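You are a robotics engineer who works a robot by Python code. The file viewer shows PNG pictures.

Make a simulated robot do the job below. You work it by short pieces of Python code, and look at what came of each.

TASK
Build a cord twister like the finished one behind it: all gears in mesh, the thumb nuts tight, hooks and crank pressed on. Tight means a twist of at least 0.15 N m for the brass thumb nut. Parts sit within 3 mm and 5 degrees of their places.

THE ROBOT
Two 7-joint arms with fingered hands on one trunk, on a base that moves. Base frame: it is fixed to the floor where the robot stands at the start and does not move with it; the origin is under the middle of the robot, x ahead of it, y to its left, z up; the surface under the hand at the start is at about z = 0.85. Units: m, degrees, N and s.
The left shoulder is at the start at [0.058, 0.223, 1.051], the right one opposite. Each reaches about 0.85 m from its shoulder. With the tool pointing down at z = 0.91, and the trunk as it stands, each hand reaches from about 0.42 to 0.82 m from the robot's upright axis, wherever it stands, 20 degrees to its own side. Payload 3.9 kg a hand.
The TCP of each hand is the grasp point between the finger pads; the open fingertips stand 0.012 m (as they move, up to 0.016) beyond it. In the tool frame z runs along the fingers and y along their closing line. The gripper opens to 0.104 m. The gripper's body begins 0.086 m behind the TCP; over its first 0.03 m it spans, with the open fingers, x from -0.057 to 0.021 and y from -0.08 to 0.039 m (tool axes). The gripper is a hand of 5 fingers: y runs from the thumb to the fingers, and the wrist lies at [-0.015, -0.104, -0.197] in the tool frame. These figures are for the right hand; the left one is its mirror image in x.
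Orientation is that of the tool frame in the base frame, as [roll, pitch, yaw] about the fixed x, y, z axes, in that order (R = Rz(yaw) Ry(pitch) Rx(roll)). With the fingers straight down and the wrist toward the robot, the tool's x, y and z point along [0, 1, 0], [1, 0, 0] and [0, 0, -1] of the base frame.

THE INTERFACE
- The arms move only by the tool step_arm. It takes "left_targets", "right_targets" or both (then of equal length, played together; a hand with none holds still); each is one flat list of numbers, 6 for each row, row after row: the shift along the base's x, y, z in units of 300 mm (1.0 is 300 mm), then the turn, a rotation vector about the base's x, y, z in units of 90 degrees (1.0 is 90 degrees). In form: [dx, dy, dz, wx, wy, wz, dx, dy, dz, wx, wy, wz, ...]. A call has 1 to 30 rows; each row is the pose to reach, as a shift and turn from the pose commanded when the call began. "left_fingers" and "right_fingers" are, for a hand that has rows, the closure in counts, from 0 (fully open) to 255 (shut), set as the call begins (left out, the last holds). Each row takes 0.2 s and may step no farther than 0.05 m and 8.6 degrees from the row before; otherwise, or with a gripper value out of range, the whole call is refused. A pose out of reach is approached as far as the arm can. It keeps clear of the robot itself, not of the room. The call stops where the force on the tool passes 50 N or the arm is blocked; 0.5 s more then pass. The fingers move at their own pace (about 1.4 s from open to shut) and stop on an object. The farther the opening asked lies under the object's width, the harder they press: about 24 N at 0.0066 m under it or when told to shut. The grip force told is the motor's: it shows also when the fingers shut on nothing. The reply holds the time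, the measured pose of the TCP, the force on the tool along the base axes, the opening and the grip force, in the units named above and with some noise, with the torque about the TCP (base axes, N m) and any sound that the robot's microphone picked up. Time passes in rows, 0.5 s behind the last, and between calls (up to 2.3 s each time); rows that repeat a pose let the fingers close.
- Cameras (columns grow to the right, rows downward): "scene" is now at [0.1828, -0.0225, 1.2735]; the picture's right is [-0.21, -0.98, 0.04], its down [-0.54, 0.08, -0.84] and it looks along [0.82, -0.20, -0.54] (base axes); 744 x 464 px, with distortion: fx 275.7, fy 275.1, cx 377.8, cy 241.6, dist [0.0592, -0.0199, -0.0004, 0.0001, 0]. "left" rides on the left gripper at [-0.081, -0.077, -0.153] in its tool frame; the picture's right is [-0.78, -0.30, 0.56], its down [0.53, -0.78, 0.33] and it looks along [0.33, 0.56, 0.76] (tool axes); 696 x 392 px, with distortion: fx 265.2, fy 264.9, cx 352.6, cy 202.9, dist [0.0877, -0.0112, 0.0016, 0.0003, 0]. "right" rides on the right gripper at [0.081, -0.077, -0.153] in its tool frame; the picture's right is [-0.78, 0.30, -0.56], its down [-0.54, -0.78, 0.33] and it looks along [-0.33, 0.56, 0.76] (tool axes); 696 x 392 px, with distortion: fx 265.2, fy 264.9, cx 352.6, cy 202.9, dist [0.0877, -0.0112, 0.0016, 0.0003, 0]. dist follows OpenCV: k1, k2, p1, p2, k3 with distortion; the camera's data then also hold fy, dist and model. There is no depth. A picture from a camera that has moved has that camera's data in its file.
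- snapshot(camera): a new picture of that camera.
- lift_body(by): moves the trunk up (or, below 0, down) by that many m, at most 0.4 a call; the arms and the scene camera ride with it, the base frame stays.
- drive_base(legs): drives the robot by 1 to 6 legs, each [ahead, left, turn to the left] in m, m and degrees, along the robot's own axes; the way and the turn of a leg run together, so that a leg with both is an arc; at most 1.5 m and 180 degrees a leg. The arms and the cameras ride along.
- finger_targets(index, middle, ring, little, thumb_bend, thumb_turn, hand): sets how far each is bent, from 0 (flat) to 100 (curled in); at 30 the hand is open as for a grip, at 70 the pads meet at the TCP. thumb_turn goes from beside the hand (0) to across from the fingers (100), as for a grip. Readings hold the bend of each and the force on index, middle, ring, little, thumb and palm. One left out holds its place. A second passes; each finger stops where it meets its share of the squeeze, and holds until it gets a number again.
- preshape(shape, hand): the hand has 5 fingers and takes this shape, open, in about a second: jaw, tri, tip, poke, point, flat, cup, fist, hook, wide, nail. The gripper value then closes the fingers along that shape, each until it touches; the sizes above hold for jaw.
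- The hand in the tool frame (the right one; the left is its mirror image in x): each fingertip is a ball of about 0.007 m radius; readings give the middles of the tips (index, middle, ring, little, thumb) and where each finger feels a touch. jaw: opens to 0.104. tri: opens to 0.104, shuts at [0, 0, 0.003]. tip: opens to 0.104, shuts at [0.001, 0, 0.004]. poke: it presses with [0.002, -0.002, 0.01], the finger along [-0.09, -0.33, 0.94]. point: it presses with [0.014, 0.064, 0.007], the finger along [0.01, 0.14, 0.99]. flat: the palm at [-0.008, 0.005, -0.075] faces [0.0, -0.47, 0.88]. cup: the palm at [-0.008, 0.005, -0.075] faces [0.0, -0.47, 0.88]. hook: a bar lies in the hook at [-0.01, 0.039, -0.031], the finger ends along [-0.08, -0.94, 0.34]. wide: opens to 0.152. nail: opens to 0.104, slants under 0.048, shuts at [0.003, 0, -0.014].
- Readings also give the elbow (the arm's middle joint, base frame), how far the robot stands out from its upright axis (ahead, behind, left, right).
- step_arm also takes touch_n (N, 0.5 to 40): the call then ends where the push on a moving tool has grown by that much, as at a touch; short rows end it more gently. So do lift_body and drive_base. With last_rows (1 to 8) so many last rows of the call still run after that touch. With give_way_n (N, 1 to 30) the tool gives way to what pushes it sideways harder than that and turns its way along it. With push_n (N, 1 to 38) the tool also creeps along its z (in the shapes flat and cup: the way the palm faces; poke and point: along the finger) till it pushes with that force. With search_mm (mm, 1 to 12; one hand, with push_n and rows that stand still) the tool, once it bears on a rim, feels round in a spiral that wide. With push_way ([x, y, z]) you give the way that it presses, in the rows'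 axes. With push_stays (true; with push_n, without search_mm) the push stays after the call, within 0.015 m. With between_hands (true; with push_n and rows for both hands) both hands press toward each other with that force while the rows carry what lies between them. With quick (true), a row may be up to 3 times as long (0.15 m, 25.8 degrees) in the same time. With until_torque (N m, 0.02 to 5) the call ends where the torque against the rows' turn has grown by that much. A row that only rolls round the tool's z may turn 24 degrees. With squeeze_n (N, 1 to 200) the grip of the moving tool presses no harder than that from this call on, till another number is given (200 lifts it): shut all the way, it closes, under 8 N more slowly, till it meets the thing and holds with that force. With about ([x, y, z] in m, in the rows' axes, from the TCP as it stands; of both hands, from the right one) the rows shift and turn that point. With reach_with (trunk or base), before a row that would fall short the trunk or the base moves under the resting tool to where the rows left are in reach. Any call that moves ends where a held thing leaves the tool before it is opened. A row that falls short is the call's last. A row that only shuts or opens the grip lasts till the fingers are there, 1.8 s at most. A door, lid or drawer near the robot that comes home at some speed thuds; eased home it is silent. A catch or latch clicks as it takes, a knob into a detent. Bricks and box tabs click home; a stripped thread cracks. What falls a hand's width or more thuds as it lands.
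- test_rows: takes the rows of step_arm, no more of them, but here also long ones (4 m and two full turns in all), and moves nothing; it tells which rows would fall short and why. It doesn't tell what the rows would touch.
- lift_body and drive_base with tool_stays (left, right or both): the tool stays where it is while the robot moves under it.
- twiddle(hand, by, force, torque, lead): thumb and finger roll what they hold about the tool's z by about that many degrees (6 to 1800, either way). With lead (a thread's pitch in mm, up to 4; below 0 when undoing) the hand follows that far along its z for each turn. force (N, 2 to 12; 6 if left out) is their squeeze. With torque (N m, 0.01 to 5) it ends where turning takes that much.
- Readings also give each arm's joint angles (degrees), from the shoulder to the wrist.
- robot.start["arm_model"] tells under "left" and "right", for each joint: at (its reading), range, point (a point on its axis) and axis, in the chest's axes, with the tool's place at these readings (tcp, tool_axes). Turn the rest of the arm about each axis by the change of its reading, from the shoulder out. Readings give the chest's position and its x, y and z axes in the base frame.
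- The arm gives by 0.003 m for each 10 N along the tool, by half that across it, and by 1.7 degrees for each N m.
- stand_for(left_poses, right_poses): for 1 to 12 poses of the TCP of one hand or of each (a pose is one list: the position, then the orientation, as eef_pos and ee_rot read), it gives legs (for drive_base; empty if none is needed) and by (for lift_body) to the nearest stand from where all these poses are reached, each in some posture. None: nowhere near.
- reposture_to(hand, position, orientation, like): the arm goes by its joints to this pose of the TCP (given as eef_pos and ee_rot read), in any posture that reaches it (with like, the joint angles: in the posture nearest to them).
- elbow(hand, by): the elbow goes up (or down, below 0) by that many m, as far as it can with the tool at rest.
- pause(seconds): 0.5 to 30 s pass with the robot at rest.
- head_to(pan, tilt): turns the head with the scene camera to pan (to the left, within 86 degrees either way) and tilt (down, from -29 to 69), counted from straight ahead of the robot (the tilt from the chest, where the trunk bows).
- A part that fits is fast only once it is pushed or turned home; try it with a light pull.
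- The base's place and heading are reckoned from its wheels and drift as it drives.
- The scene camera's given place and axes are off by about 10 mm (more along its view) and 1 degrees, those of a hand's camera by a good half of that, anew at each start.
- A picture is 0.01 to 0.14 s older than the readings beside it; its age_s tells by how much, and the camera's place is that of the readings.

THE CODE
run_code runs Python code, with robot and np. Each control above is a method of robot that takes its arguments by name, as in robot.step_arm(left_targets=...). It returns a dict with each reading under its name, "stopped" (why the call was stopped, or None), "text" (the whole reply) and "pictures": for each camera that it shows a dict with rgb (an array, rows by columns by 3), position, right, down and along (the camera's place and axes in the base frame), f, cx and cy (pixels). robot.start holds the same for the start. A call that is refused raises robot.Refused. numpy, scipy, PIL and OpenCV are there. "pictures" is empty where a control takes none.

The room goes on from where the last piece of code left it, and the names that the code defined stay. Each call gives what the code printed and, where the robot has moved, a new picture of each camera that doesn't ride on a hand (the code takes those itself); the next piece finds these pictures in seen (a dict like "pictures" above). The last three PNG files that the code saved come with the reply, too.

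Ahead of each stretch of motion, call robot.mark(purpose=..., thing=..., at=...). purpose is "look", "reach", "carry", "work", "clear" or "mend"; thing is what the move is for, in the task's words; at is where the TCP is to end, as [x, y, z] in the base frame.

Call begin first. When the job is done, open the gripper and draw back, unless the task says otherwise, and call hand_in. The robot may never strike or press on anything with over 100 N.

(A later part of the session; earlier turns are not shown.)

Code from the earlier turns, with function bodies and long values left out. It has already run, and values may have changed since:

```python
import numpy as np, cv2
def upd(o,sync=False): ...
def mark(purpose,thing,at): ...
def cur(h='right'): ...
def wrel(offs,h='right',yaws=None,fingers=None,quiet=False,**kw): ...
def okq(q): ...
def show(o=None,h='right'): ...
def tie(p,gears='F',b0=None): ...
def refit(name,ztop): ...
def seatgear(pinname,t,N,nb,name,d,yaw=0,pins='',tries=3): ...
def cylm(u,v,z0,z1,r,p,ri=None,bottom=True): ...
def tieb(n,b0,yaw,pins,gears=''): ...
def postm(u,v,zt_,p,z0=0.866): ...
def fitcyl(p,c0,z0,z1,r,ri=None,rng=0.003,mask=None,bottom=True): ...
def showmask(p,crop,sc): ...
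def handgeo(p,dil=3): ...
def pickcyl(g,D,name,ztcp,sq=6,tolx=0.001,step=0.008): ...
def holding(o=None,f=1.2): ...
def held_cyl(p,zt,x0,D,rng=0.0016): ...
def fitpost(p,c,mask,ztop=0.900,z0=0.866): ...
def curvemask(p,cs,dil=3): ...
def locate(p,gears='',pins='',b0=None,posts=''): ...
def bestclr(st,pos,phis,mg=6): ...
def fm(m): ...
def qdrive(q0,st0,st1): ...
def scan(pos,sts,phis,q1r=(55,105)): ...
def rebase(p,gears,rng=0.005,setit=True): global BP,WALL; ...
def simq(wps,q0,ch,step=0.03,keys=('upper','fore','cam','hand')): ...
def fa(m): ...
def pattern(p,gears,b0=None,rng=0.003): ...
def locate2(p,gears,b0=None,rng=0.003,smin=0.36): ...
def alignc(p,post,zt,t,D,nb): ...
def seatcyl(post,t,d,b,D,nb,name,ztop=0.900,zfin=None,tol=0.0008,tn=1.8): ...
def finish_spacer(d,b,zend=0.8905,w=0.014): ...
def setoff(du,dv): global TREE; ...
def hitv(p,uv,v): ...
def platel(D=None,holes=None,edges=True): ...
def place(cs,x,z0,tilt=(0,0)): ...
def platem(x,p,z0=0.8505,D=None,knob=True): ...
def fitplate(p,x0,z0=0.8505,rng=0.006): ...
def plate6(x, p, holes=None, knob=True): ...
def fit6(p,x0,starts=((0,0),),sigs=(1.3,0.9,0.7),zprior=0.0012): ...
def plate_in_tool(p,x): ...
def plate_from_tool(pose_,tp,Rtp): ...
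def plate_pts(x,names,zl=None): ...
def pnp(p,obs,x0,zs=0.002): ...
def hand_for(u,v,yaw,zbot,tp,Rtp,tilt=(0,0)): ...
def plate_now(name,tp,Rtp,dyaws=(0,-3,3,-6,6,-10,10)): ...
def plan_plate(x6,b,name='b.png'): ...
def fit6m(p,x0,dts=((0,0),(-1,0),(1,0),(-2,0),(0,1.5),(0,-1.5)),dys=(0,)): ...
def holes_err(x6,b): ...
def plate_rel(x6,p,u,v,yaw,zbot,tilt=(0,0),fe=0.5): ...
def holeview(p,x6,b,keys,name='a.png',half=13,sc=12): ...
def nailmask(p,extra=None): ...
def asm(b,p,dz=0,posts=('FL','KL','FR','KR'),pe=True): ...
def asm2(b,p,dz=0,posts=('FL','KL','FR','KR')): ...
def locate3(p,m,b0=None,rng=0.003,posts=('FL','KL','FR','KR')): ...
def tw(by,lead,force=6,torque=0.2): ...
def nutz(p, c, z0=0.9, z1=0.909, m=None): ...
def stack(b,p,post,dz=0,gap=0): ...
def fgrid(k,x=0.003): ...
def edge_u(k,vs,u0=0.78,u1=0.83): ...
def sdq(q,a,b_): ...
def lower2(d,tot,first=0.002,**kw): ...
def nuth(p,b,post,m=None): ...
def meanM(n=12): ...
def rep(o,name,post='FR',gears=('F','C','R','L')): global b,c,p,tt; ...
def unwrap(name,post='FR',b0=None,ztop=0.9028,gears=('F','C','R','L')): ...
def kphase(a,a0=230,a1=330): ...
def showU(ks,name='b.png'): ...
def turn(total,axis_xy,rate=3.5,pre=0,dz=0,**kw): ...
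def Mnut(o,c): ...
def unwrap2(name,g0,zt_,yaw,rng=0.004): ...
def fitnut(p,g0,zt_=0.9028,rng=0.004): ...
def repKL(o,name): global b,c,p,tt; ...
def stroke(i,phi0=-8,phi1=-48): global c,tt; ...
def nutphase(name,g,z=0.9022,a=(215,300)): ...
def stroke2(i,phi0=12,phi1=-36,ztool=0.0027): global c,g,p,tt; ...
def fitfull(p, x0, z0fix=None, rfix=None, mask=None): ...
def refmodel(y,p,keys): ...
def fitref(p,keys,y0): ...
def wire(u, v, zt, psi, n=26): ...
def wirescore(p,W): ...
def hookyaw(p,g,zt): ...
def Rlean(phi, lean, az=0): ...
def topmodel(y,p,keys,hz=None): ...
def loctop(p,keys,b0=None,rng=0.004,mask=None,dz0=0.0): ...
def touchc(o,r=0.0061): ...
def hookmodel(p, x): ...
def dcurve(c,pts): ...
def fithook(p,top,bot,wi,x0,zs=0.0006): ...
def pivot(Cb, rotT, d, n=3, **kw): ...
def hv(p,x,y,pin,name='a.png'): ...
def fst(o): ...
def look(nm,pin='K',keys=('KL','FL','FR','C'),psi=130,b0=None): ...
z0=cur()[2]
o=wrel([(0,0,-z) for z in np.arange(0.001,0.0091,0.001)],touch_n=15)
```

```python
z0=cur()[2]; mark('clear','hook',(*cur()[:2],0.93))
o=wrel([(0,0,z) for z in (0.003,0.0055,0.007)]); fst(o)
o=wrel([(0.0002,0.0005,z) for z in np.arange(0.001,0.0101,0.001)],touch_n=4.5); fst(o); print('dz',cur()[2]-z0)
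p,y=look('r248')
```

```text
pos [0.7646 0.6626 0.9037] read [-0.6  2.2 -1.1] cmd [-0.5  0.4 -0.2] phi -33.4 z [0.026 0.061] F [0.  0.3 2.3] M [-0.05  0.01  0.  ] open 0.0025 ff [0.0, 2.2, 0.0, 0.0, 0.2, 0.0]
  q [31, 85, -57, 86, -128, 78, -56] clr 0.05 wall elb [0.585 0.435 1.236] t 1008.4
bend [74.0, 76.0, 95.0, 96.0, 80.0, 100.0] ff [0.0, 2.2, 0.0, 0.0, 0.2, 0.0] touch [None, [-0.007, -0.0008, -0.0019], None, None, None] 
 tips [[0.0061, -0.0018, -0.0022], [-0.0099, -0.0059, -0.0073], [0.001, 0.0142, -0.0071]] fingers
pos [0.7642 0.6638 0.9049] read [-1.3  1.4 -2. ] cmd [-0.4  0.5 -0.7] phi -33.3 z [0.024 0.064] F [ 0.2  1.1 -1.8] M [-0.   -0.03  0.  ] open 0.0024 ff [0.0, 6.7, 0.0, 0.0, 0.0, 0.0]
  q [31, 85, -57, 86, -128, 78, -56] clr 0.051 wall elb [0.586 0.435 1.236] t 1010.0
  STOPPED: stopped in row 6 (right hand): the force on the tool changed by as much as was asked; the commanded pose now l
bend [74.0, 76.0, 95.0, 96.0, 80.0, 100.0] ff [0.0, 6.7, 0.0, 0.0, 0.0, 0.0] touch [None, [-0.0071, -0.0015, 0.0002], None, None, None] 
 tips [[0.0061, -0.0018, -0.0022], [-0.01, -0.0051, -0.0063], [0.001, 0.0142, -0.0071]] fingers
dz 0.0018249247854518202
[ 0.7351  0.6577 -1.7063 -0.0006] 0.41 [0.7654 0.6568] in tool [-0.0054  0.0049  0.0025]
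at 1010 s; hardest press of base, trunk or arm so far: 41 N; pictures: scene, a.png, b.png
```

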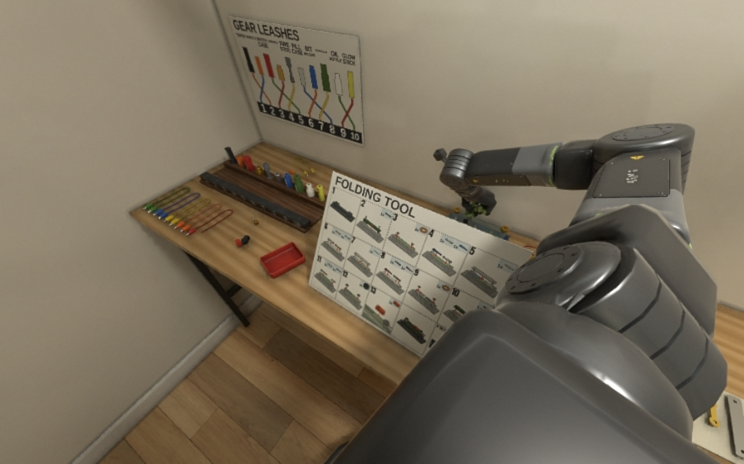

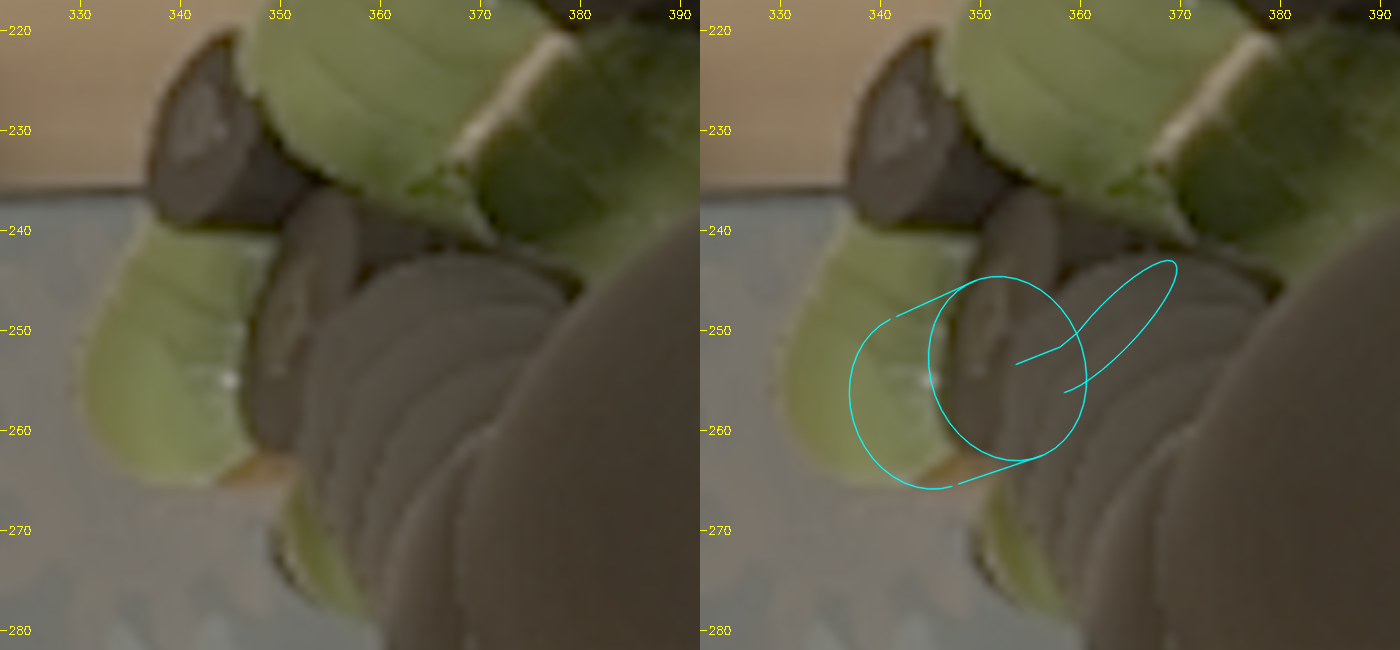

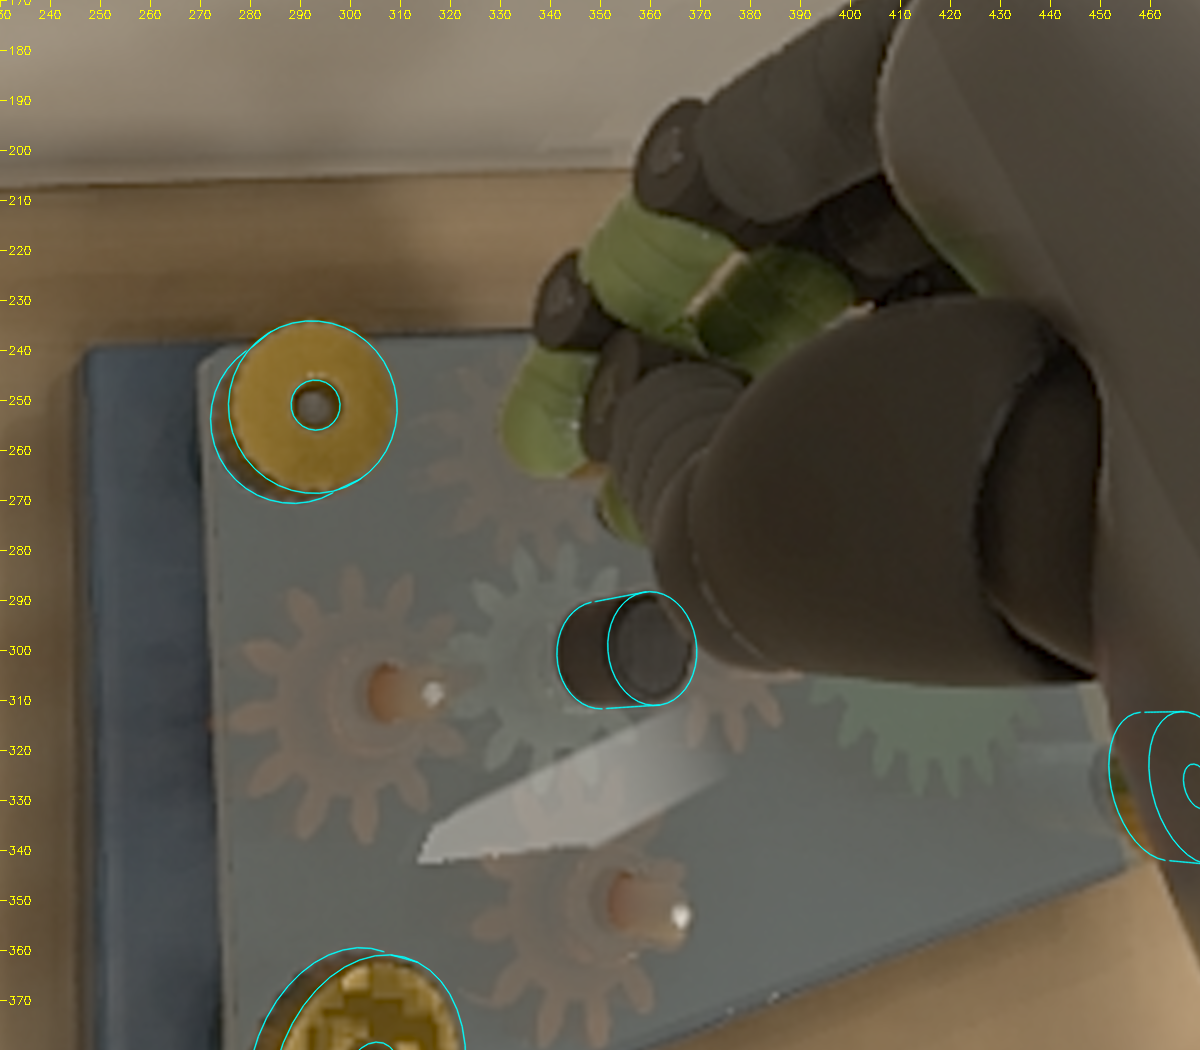

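```python
mark('mend','hook',cur())
o=upd(robot.finger_targets(index=61,hand='right')); show(o); fst(o)
p,y=look('r249')
```

```text
pos [0.7635 0.6645 0.9048] read [-0.5  1.  -1.8] cmd [ 0.3 -0.2 -0.5] phi -33.2 z [0.023 0.063] F [ 0.2  2.4 -1. ] M [-0.06  0.03  0.03] open 0.0021 ff [0.0, 7.4, 0.1, 0.0, 0.0, 0.0]
  q [31, 85, -57, 86, -128, 78, -56] clr 0.052 wall elb [0.585 0.436 1.237] t 1011.0
bend [74.0, 76.0, 95.0, 96.0, 83.0, 100.0] ff [0.0, 7.4, 0.1, 0.0, 0.0, 0.0] touch [None, [-0.0077, 0.0006, -0.001], None, None, None] 
 tips [[0.0062, -0.0015, -0.0016], [-0.01, -0.0051, -0.0063], [-0.0001, 0.0142, -0.0077]] fingers
[ 0.7344  0.658  -1.7303 -0.0008] 0.41 [0.7648 0.6571] in tool [-0.0056  0.0051  0.0026]
at 1011 s; hardest press of base, trunk or arm so far: 41 N; pictures: scene, a.png, b.png
```

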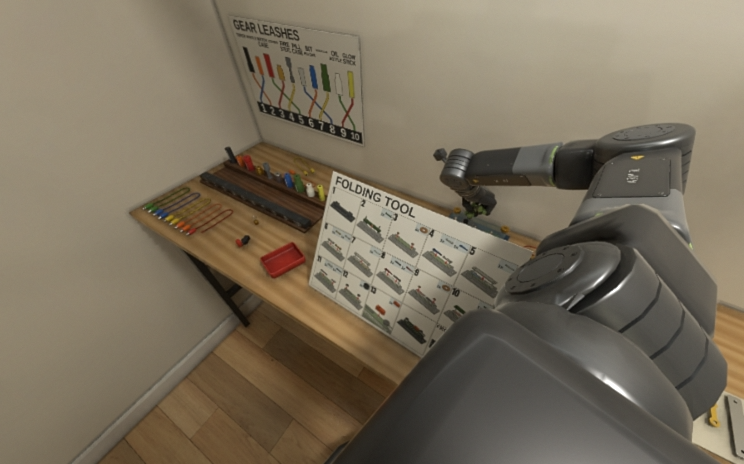

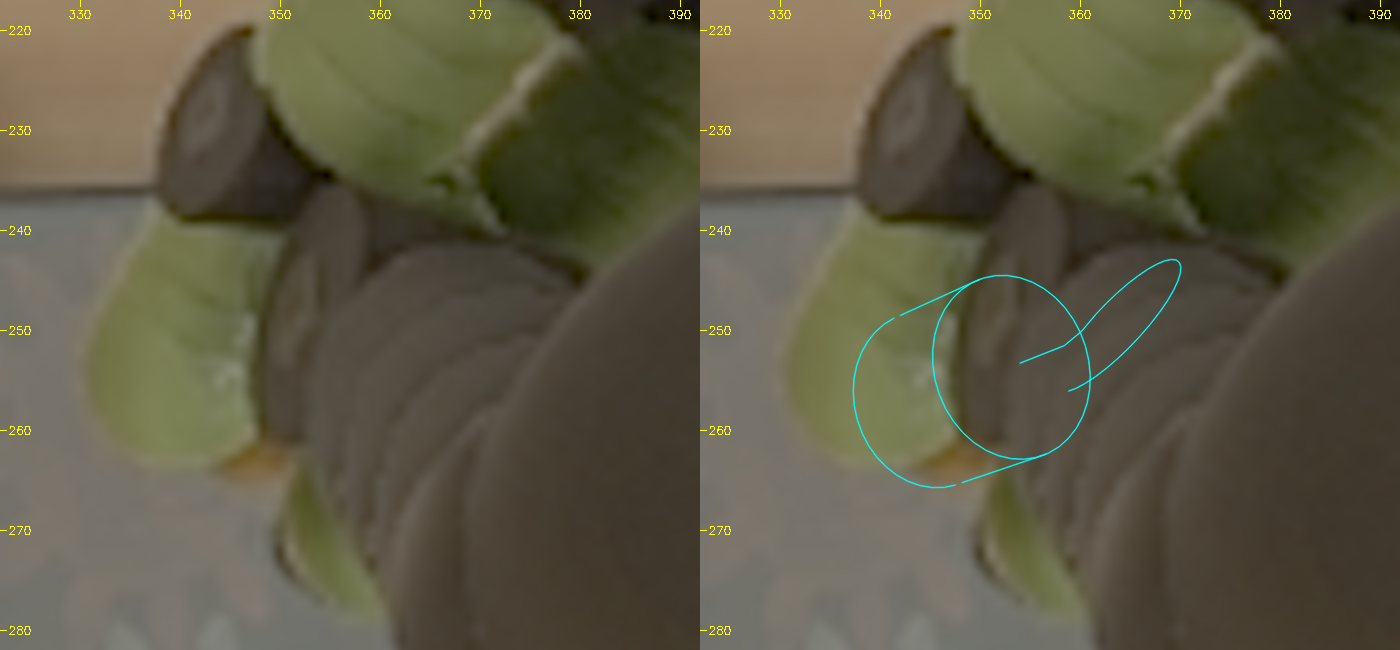

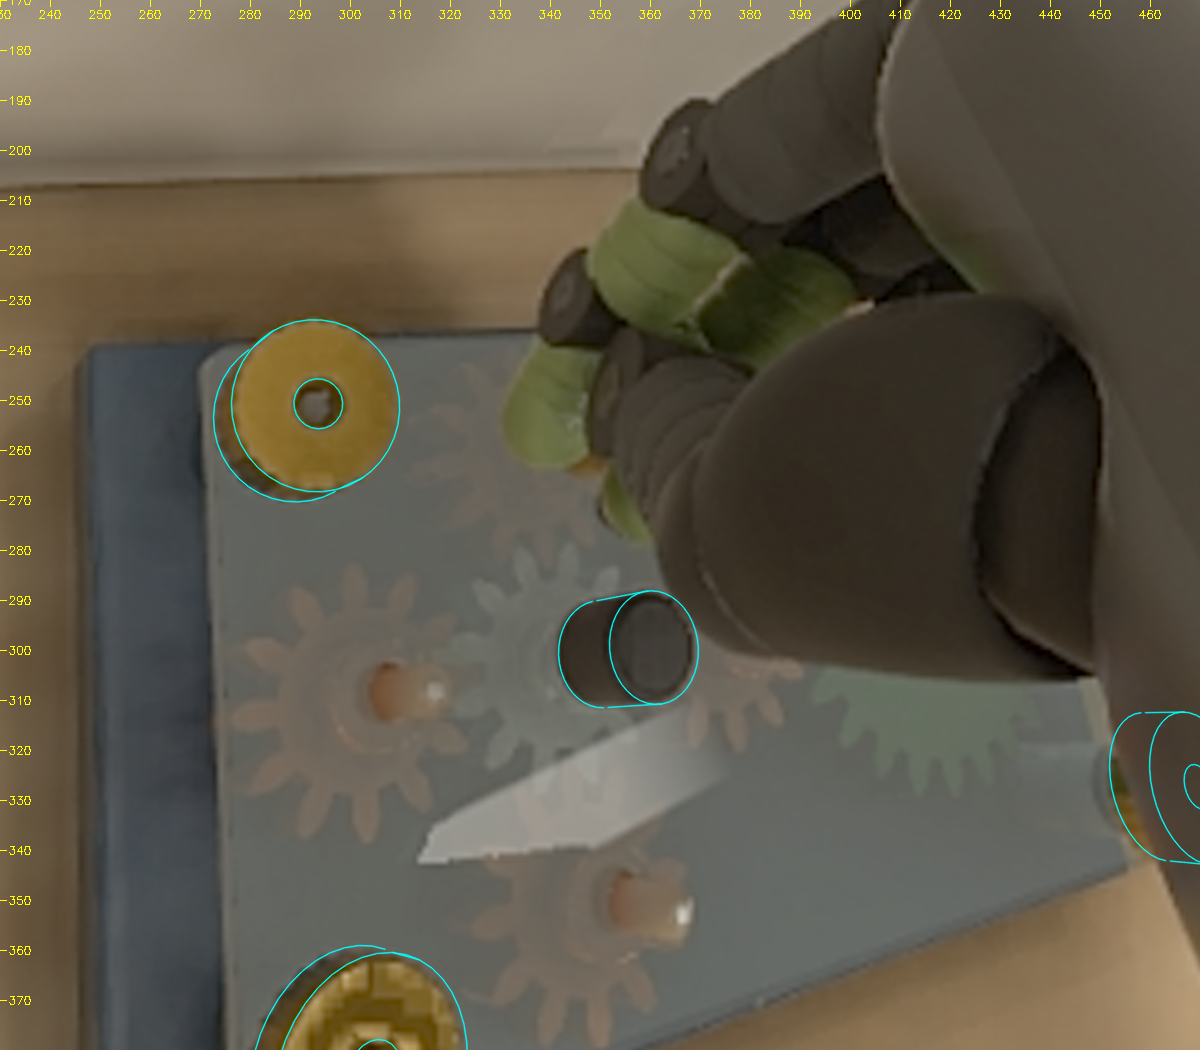

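```python
o=upd(robot.finger_targets(index=77,thumb_bend=82,thumb_turn=78,hand='right')); show(o); fst(o)
p,y=look('r250')
```

```text
pos [0.764  0.6641 0.9048] read [-0.8  1.3 -1.7] cmd [-0.2  0.2 -0.5] phi -33.3 z [0.024 0.063] F [-0.2  2.2 -0.4] M [-0.03 -0.01  0.02] open 0.0025 ff [0.0, 9.7, 0.0, 0.0, 0.1, 0.1]
  q [31, 85, -57, 86, -128, 78, -56] clr 0.051 wall elb [0.585 0.436 1.237] t 1011.9
bend [74.0, 76.0, 95.0, 96.0, 82.0, 100.0] ff [0.0, 9.7, 0.0, 0.0, 0.1, 0.1] touch [None, [-0.0075, -0.0019, 0.0001], None, None, None] 
 tips [[0.0064, -0.0028, -0.0017], [-0.01, -0.0051, -0.0063], [-0.0001, 0.0142, -0.0077]] fingers
[ 0.7345  0.6579 -1.9197 -0.0011] 0.41 [0.7648 0.6569] in tool [-0.0058  0.0047  0.0029]
at 1012 s; hardest press of base, trunk or arm so far: 41 N; pictures: scene, a.png, b.png
```

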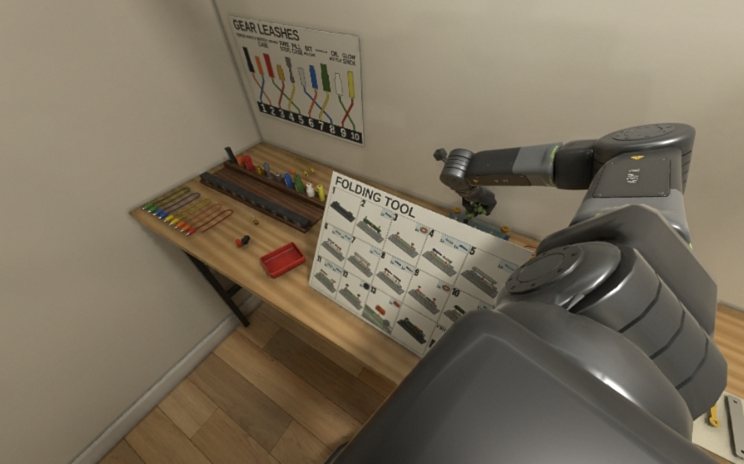

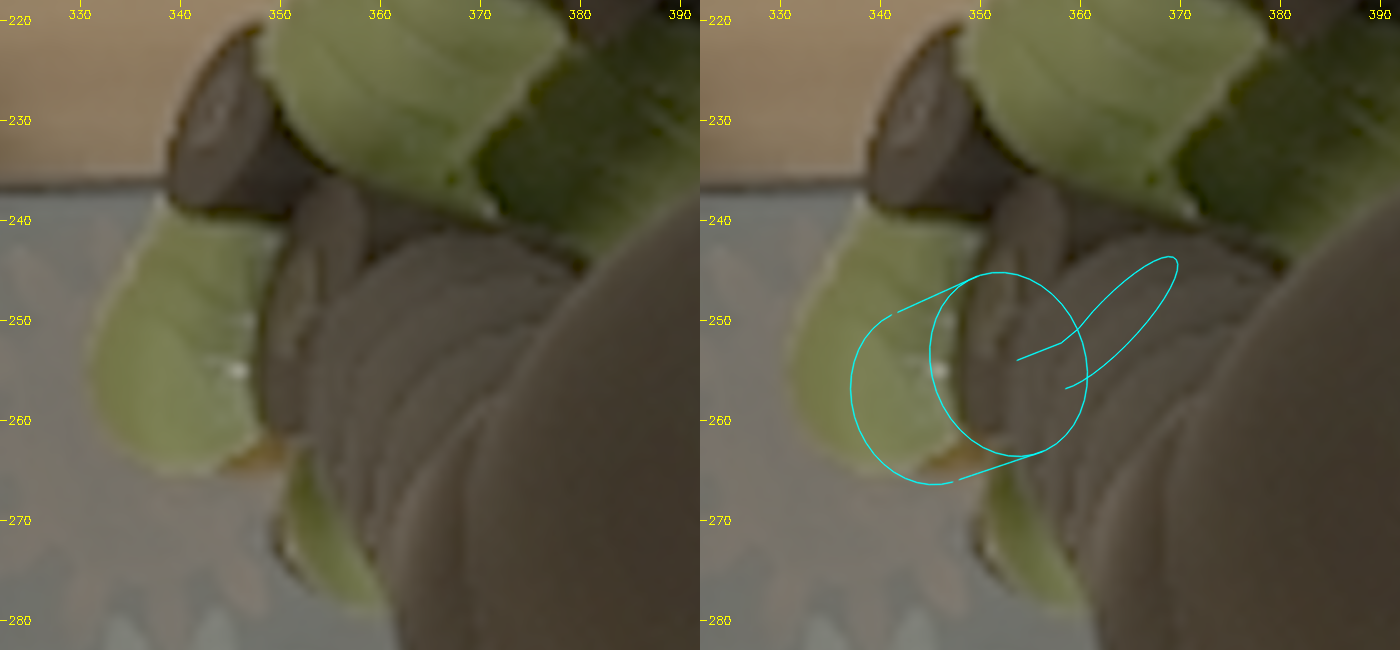

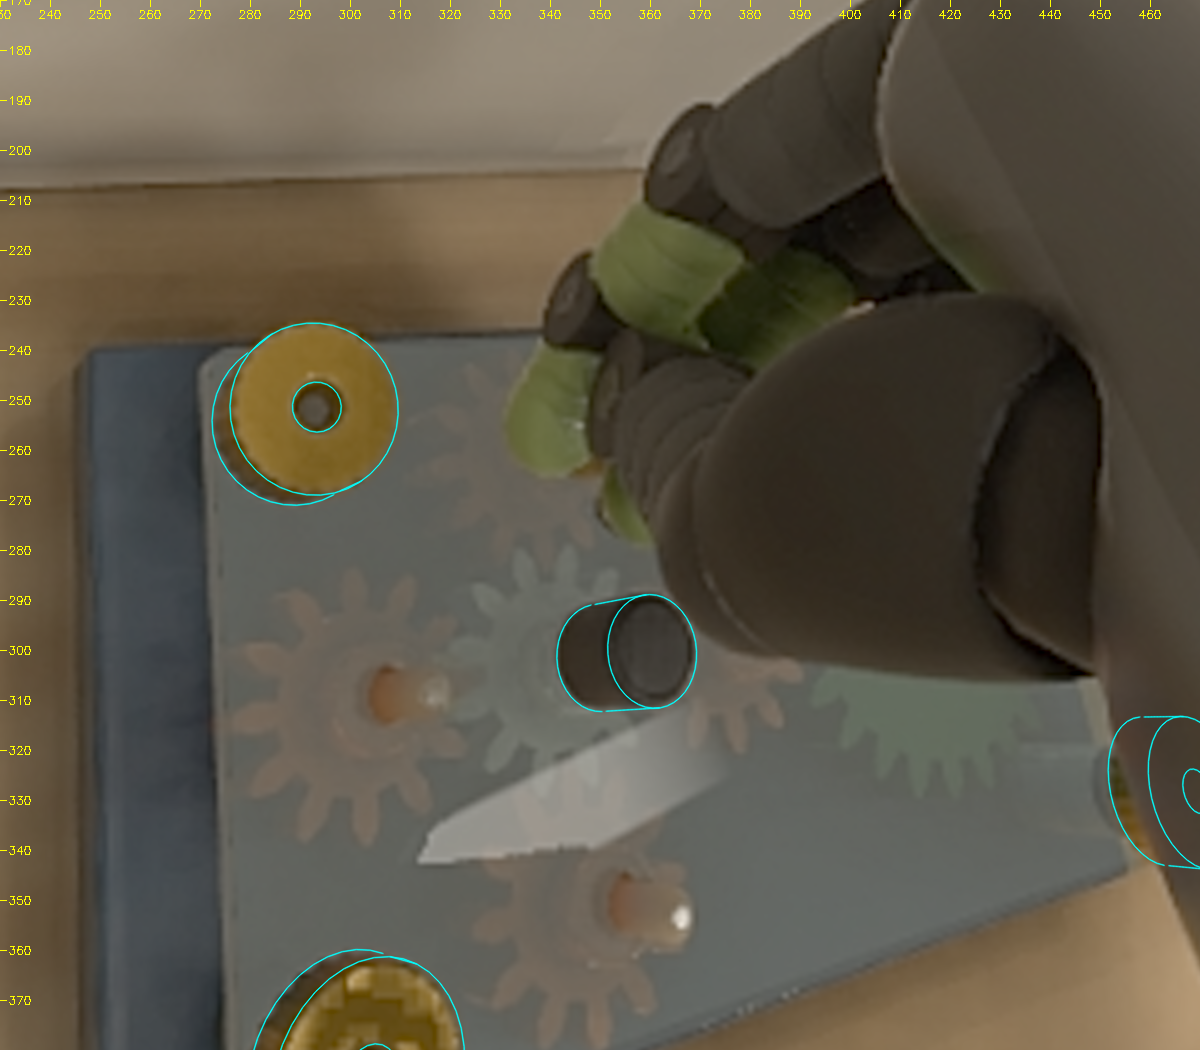

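```python
c0=cur(); dvec=np.array([-0.62,0.88,1.0]); dvec/=np.linalg.norm(dvec)
o=wrel([tuple(dvec*s) for s in np.arange(0.001,0.0141,0.0013)],touch_n=6); fst(o); print('moved',((cur()-c0)*1e3).round(1))
p,y=look('r251')
```

```text
pos [0.7634 0.6668 0.9066] read [ 0.7 -0.4 -0.6] cmd [ 0.2 -0.1 -0.2] phi -33.3 z [0.023 0.064] F [-0.3  0.2 -0.2] M [ 0.01 -0.02 -0.03] open 0.0025 ff [0.1, 7.4, 0.0, 0.0, 0.1, 0.0]
  q [31, 85, -56, 86, -128, 78, -56] clr 0.052 wall elb [0.585 0.437 1.235] t 1013.5
  STOPPED: stopped in row 5 (right hand): the force on the tool changed by as much as was asked; the commanded pose now l
  SOUND pop
bend [74.0, 76.0, 95.0, 96.0, 81.0, 100.0] ff [0.1, 7.4, 0.0, 0.0, 0.1, 0.0] touch [None, [-0.0075, -0.0019, 0.0008], None, None, None] 
 tips [[0.0045, -0.0012, -0.0018], [-0.01, -0.0051, -0.0063], [-0.0001, 0.0142, -0.0077]] fingers
moved [-0.6  2.7  1.8]
[ 0.7344  0.6583 -1.778  -0.0012] 0.41 [0.7648 0.6573] in tool [-0.0075  0.0064  0.0048]
at 1013 s; hardest press of base, trunk or arm so far: 41 N; pictures: scene, a.png, b.png
```

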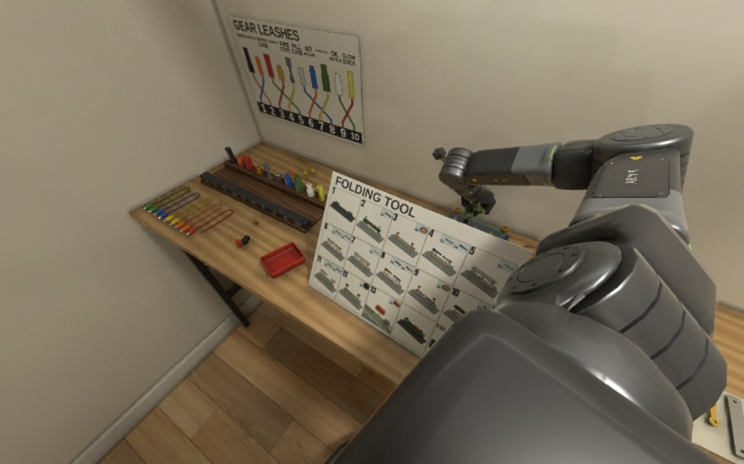

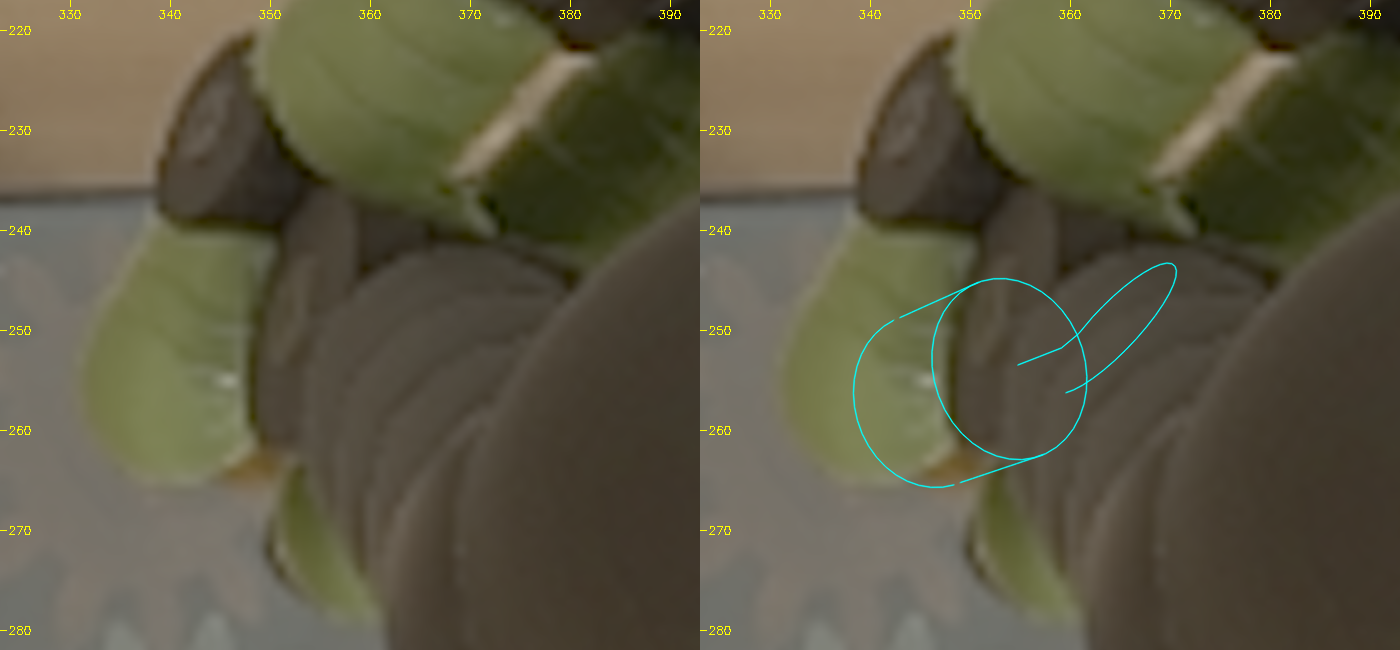

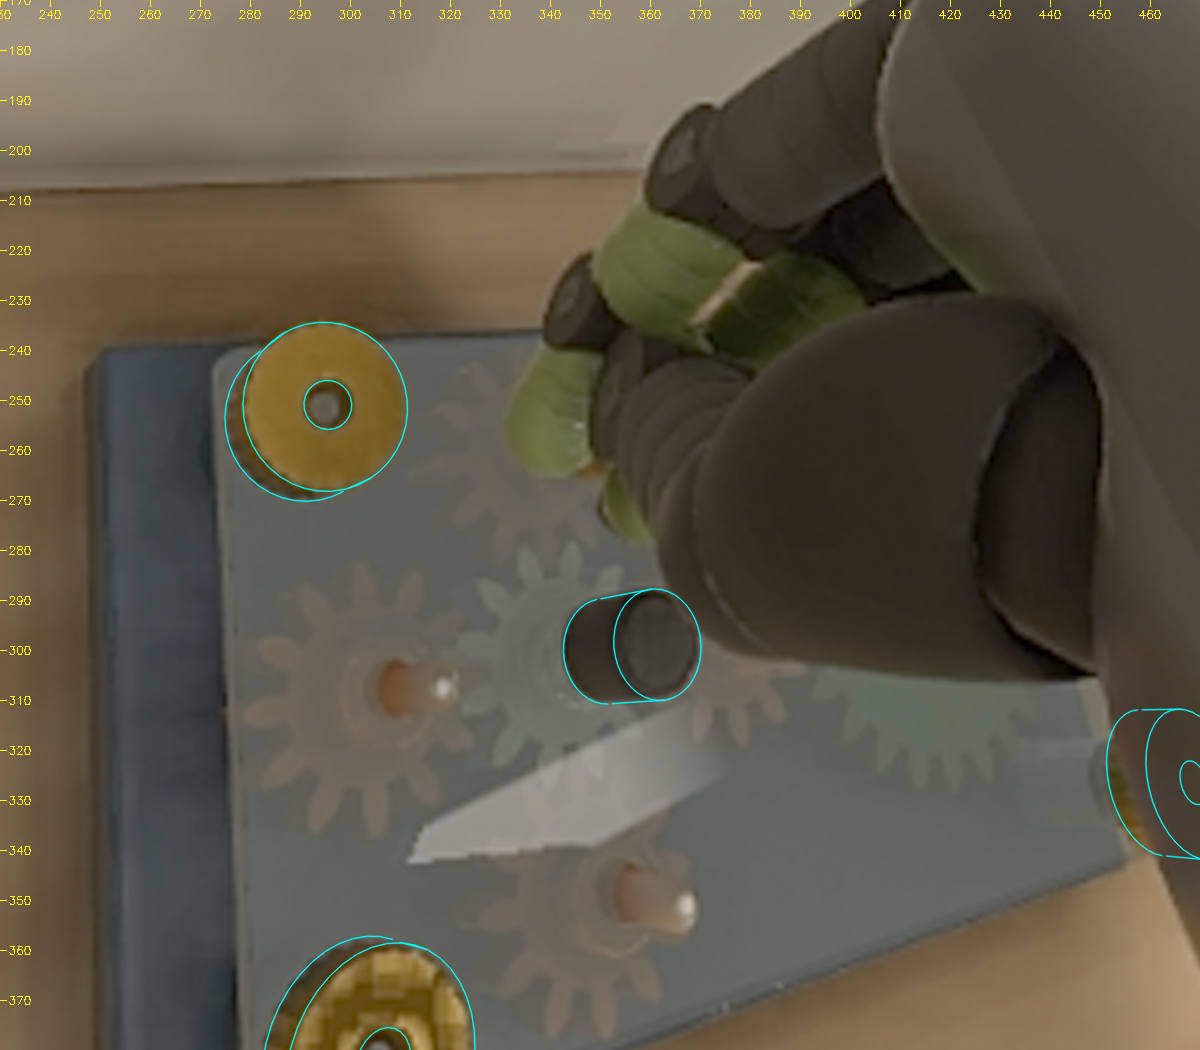

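```python
c0=cur()
o=wrel([(0.0003,-0.0015,-0.0008),(0.0006,-0.003,-0.0018),(0.0007,-0.0036,-0.003),(0.0007,-0.0038,-0.0045),(0.0007,-0.0038,-0.006),(0.0007,-0.0038,-0.0075),(0.0007,-0.0038,-0.009),(0.0007,-0.0038,-0.0105)],squeeze_n=20); fst(o); print('moved',((cur()-c0)*1e3).round(1))
o=wrel([(0,0,0.003),(0,0,0.005)]); 
o=upd(robot.finger_targets(thumb_turn=75,hand='right')); show(o); fst(o)
p,y=look('r252')
```

```text
pos [0.7631 0.661  0.9008] read [1.2 2.4 1.2] cmd [ 1.2  1.8 -4.9] phi -33.4 z [0.03  0.064] F [ 0.1  3.  12.4] M [-0.11 -0.03  0.  ] open 0.0027 ff [0.0, 2.7, 0.1, 0.0, 0.2, 0.1]
  q [30, 85, -57, 85, -129, 77, -56] clr 0.054 wall elb [0.581 0.434 1.234] t 1015.3
bend [75.0, 77.0, 95.0, 96.0, 80.0, 100.0] ff [0.0, 2.7, 0.1, 0.0, 0.2, 0.1] touch [None, [-0.0092, -0.0006, -0.002], None, None, None] 
 tips [[0.0059, -0.0034, -0.0048], [-0.0097, -0.0067, -0.0082], [0.0032, 0.0147, -0.0077]] fingers
moved [-0.2 -5.8 -5.8]
pos [0.7649 0.6614 0.9026] read [-0.7  1.9 -0.2] cmd [-0.6  1.5 -1.7] phi -33.4 z [0.026 0.061] F [0.9 1.  4.8] M [-0.05 -0.    0.  ] open 0.0025 ff [0.0, 3.1, 0.0, 0.0, 0.2, 0.1]
  q [30, 85, -57, 86, -128, 77, -56] clr 0.05 wall elb [0.585 0.435 1.236] t 1016.0
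pos [0.7645 0.6616 0.9026] read [-0.4  1.7 -0.1] cmd [-0.2  1.2 -1.7] phi -33.3 z [0.025 0.063] F [1.1 1.6 4.5] M [-0.05 -0.    0.01] open 0.0025 ff [0.0, 3.1, 0.0, 0.0, 0.2, 0.0]
  q [30, 85, -57, 86, -128, 77, -56] clr 0.051 wall elb [0.585 0.435 1.236] t 1016.9
bend [75.0, 76.0, 95.0, 96.0, 80.0, 100.0] ff [0.0, 3.1, 0.0, 0.0, 0.2, 0.0] touch [None, [-0.0081, 0.0001, -0.0032], None, None, None] 
 tips [[0.0059, -0.0034, -0.0048], [-0.0103, -0.0059, -0.0069], [0.0035, 0.0132, -0.0077]] fingers
[ 0.735   0.6577 -1.7533 -0.0009] 0.4 [0.7654 0.6568] in tool [-0.0036  0.0034  0.0007]
at 1017 s; hardest press of base, trunk or arm so far: 41 N; pictures: scene, a.png, b.png
```

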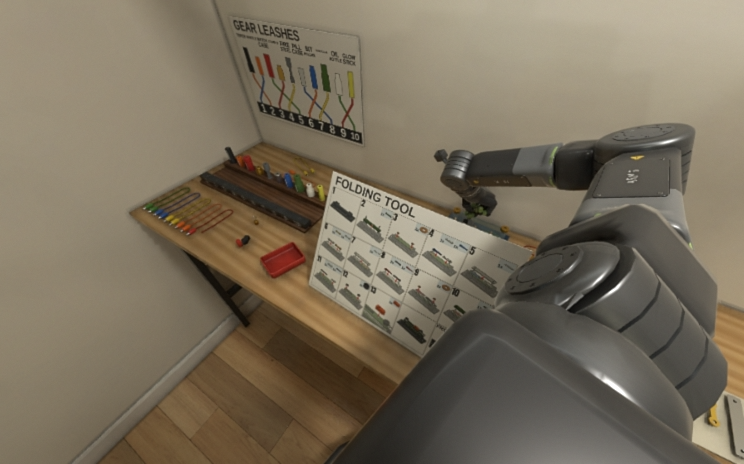

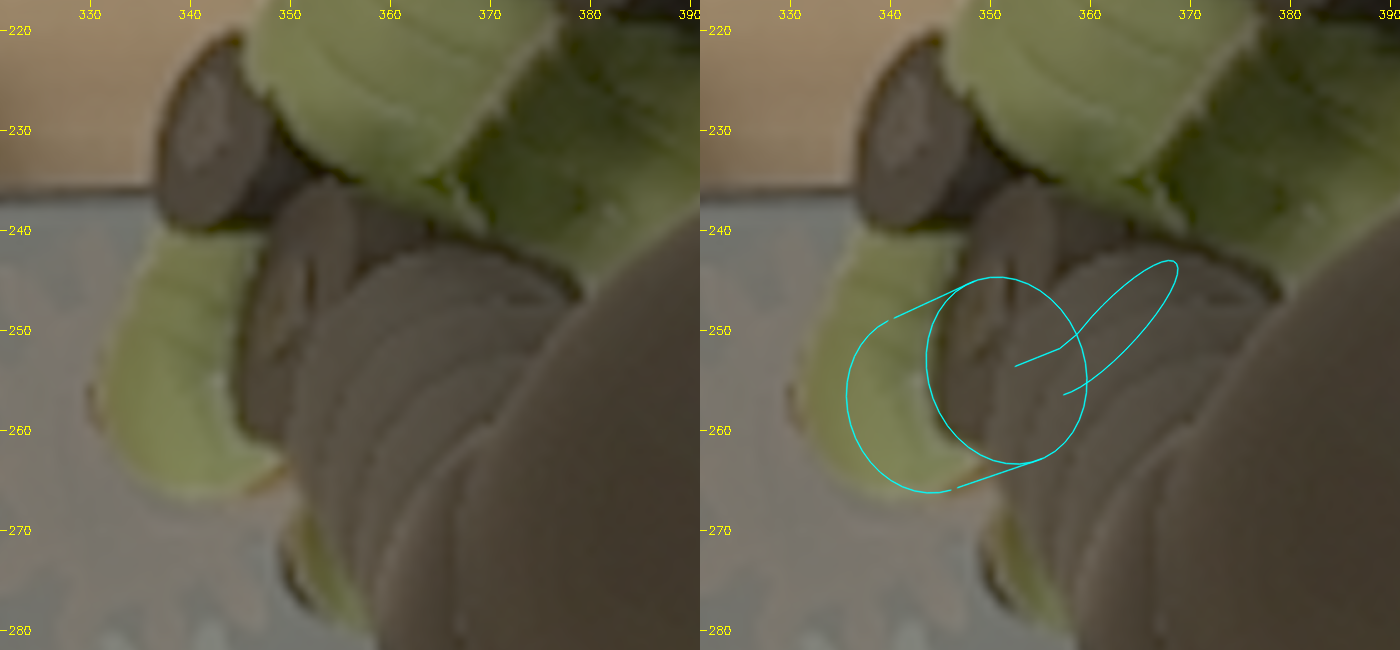

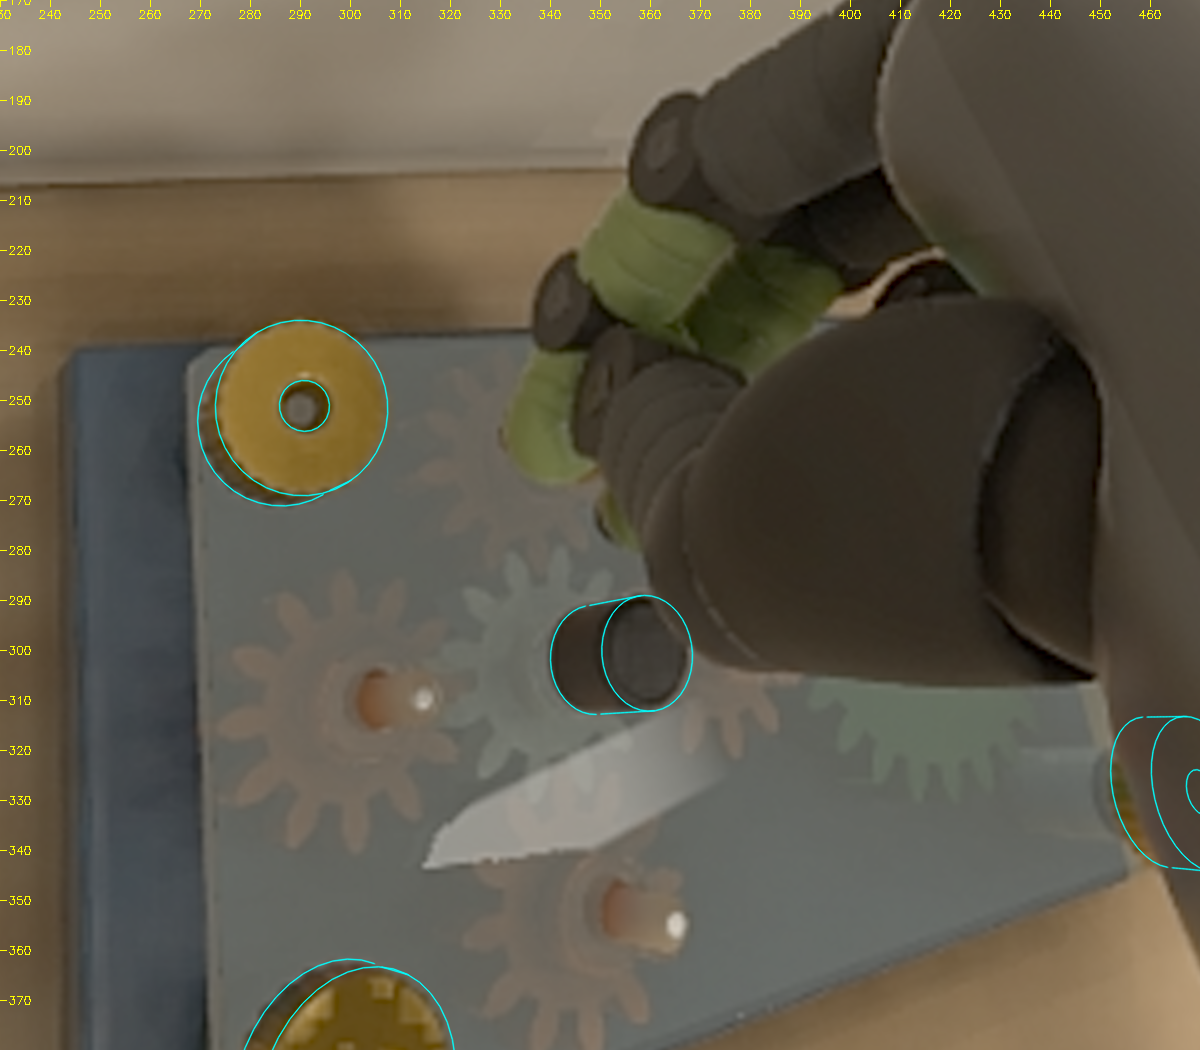

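```python
o=upd(robot.finger_targets(index=92,hand='right')); show(o); fst(o)
p,y=look('r253')
```

```text
pos [0.7652 0.6616 0.9024] read [-0.2  1.5 -0.5] cmd [-0.8  1.3 -1.5] phi -33.3 z [0.026 0.063] F [2.9 1.2 4.7] M [-0.05 -0.03  0.05] open 0.0035 ff [0.0, 5.1, 0.0, 0.1, 0.0, 0.0]
  q [30, 85, -57, 86, -128, 77, -56] clr 0.05 wall elb [0.585 0.435 1.236] t 1018.2
bend [77.0, 77.0, 95.0, 96.0, 79.0, 100.0] ff [0.0, 5.1, 0.0, 0.1, 0.0, 0.0] touch [None, [-0.0071, -0.001, -0.0032], None, None, None] 
 tips [[0.0053, -0.0043, -0.008], [-0.0101, -0.0072, -0.0078], [0.0017, 0.0125, -0.0068]] fingers
[ 0.7349  0.6575 -1.6842 -0.0015] 0.39 [0.7653 0.6566] in tool [-0.0042  0.0029  0.0011]
at 1018 s; hardest press of base, trunk or arm so far: 41 N; pictures: scene, a.png, b.png
```

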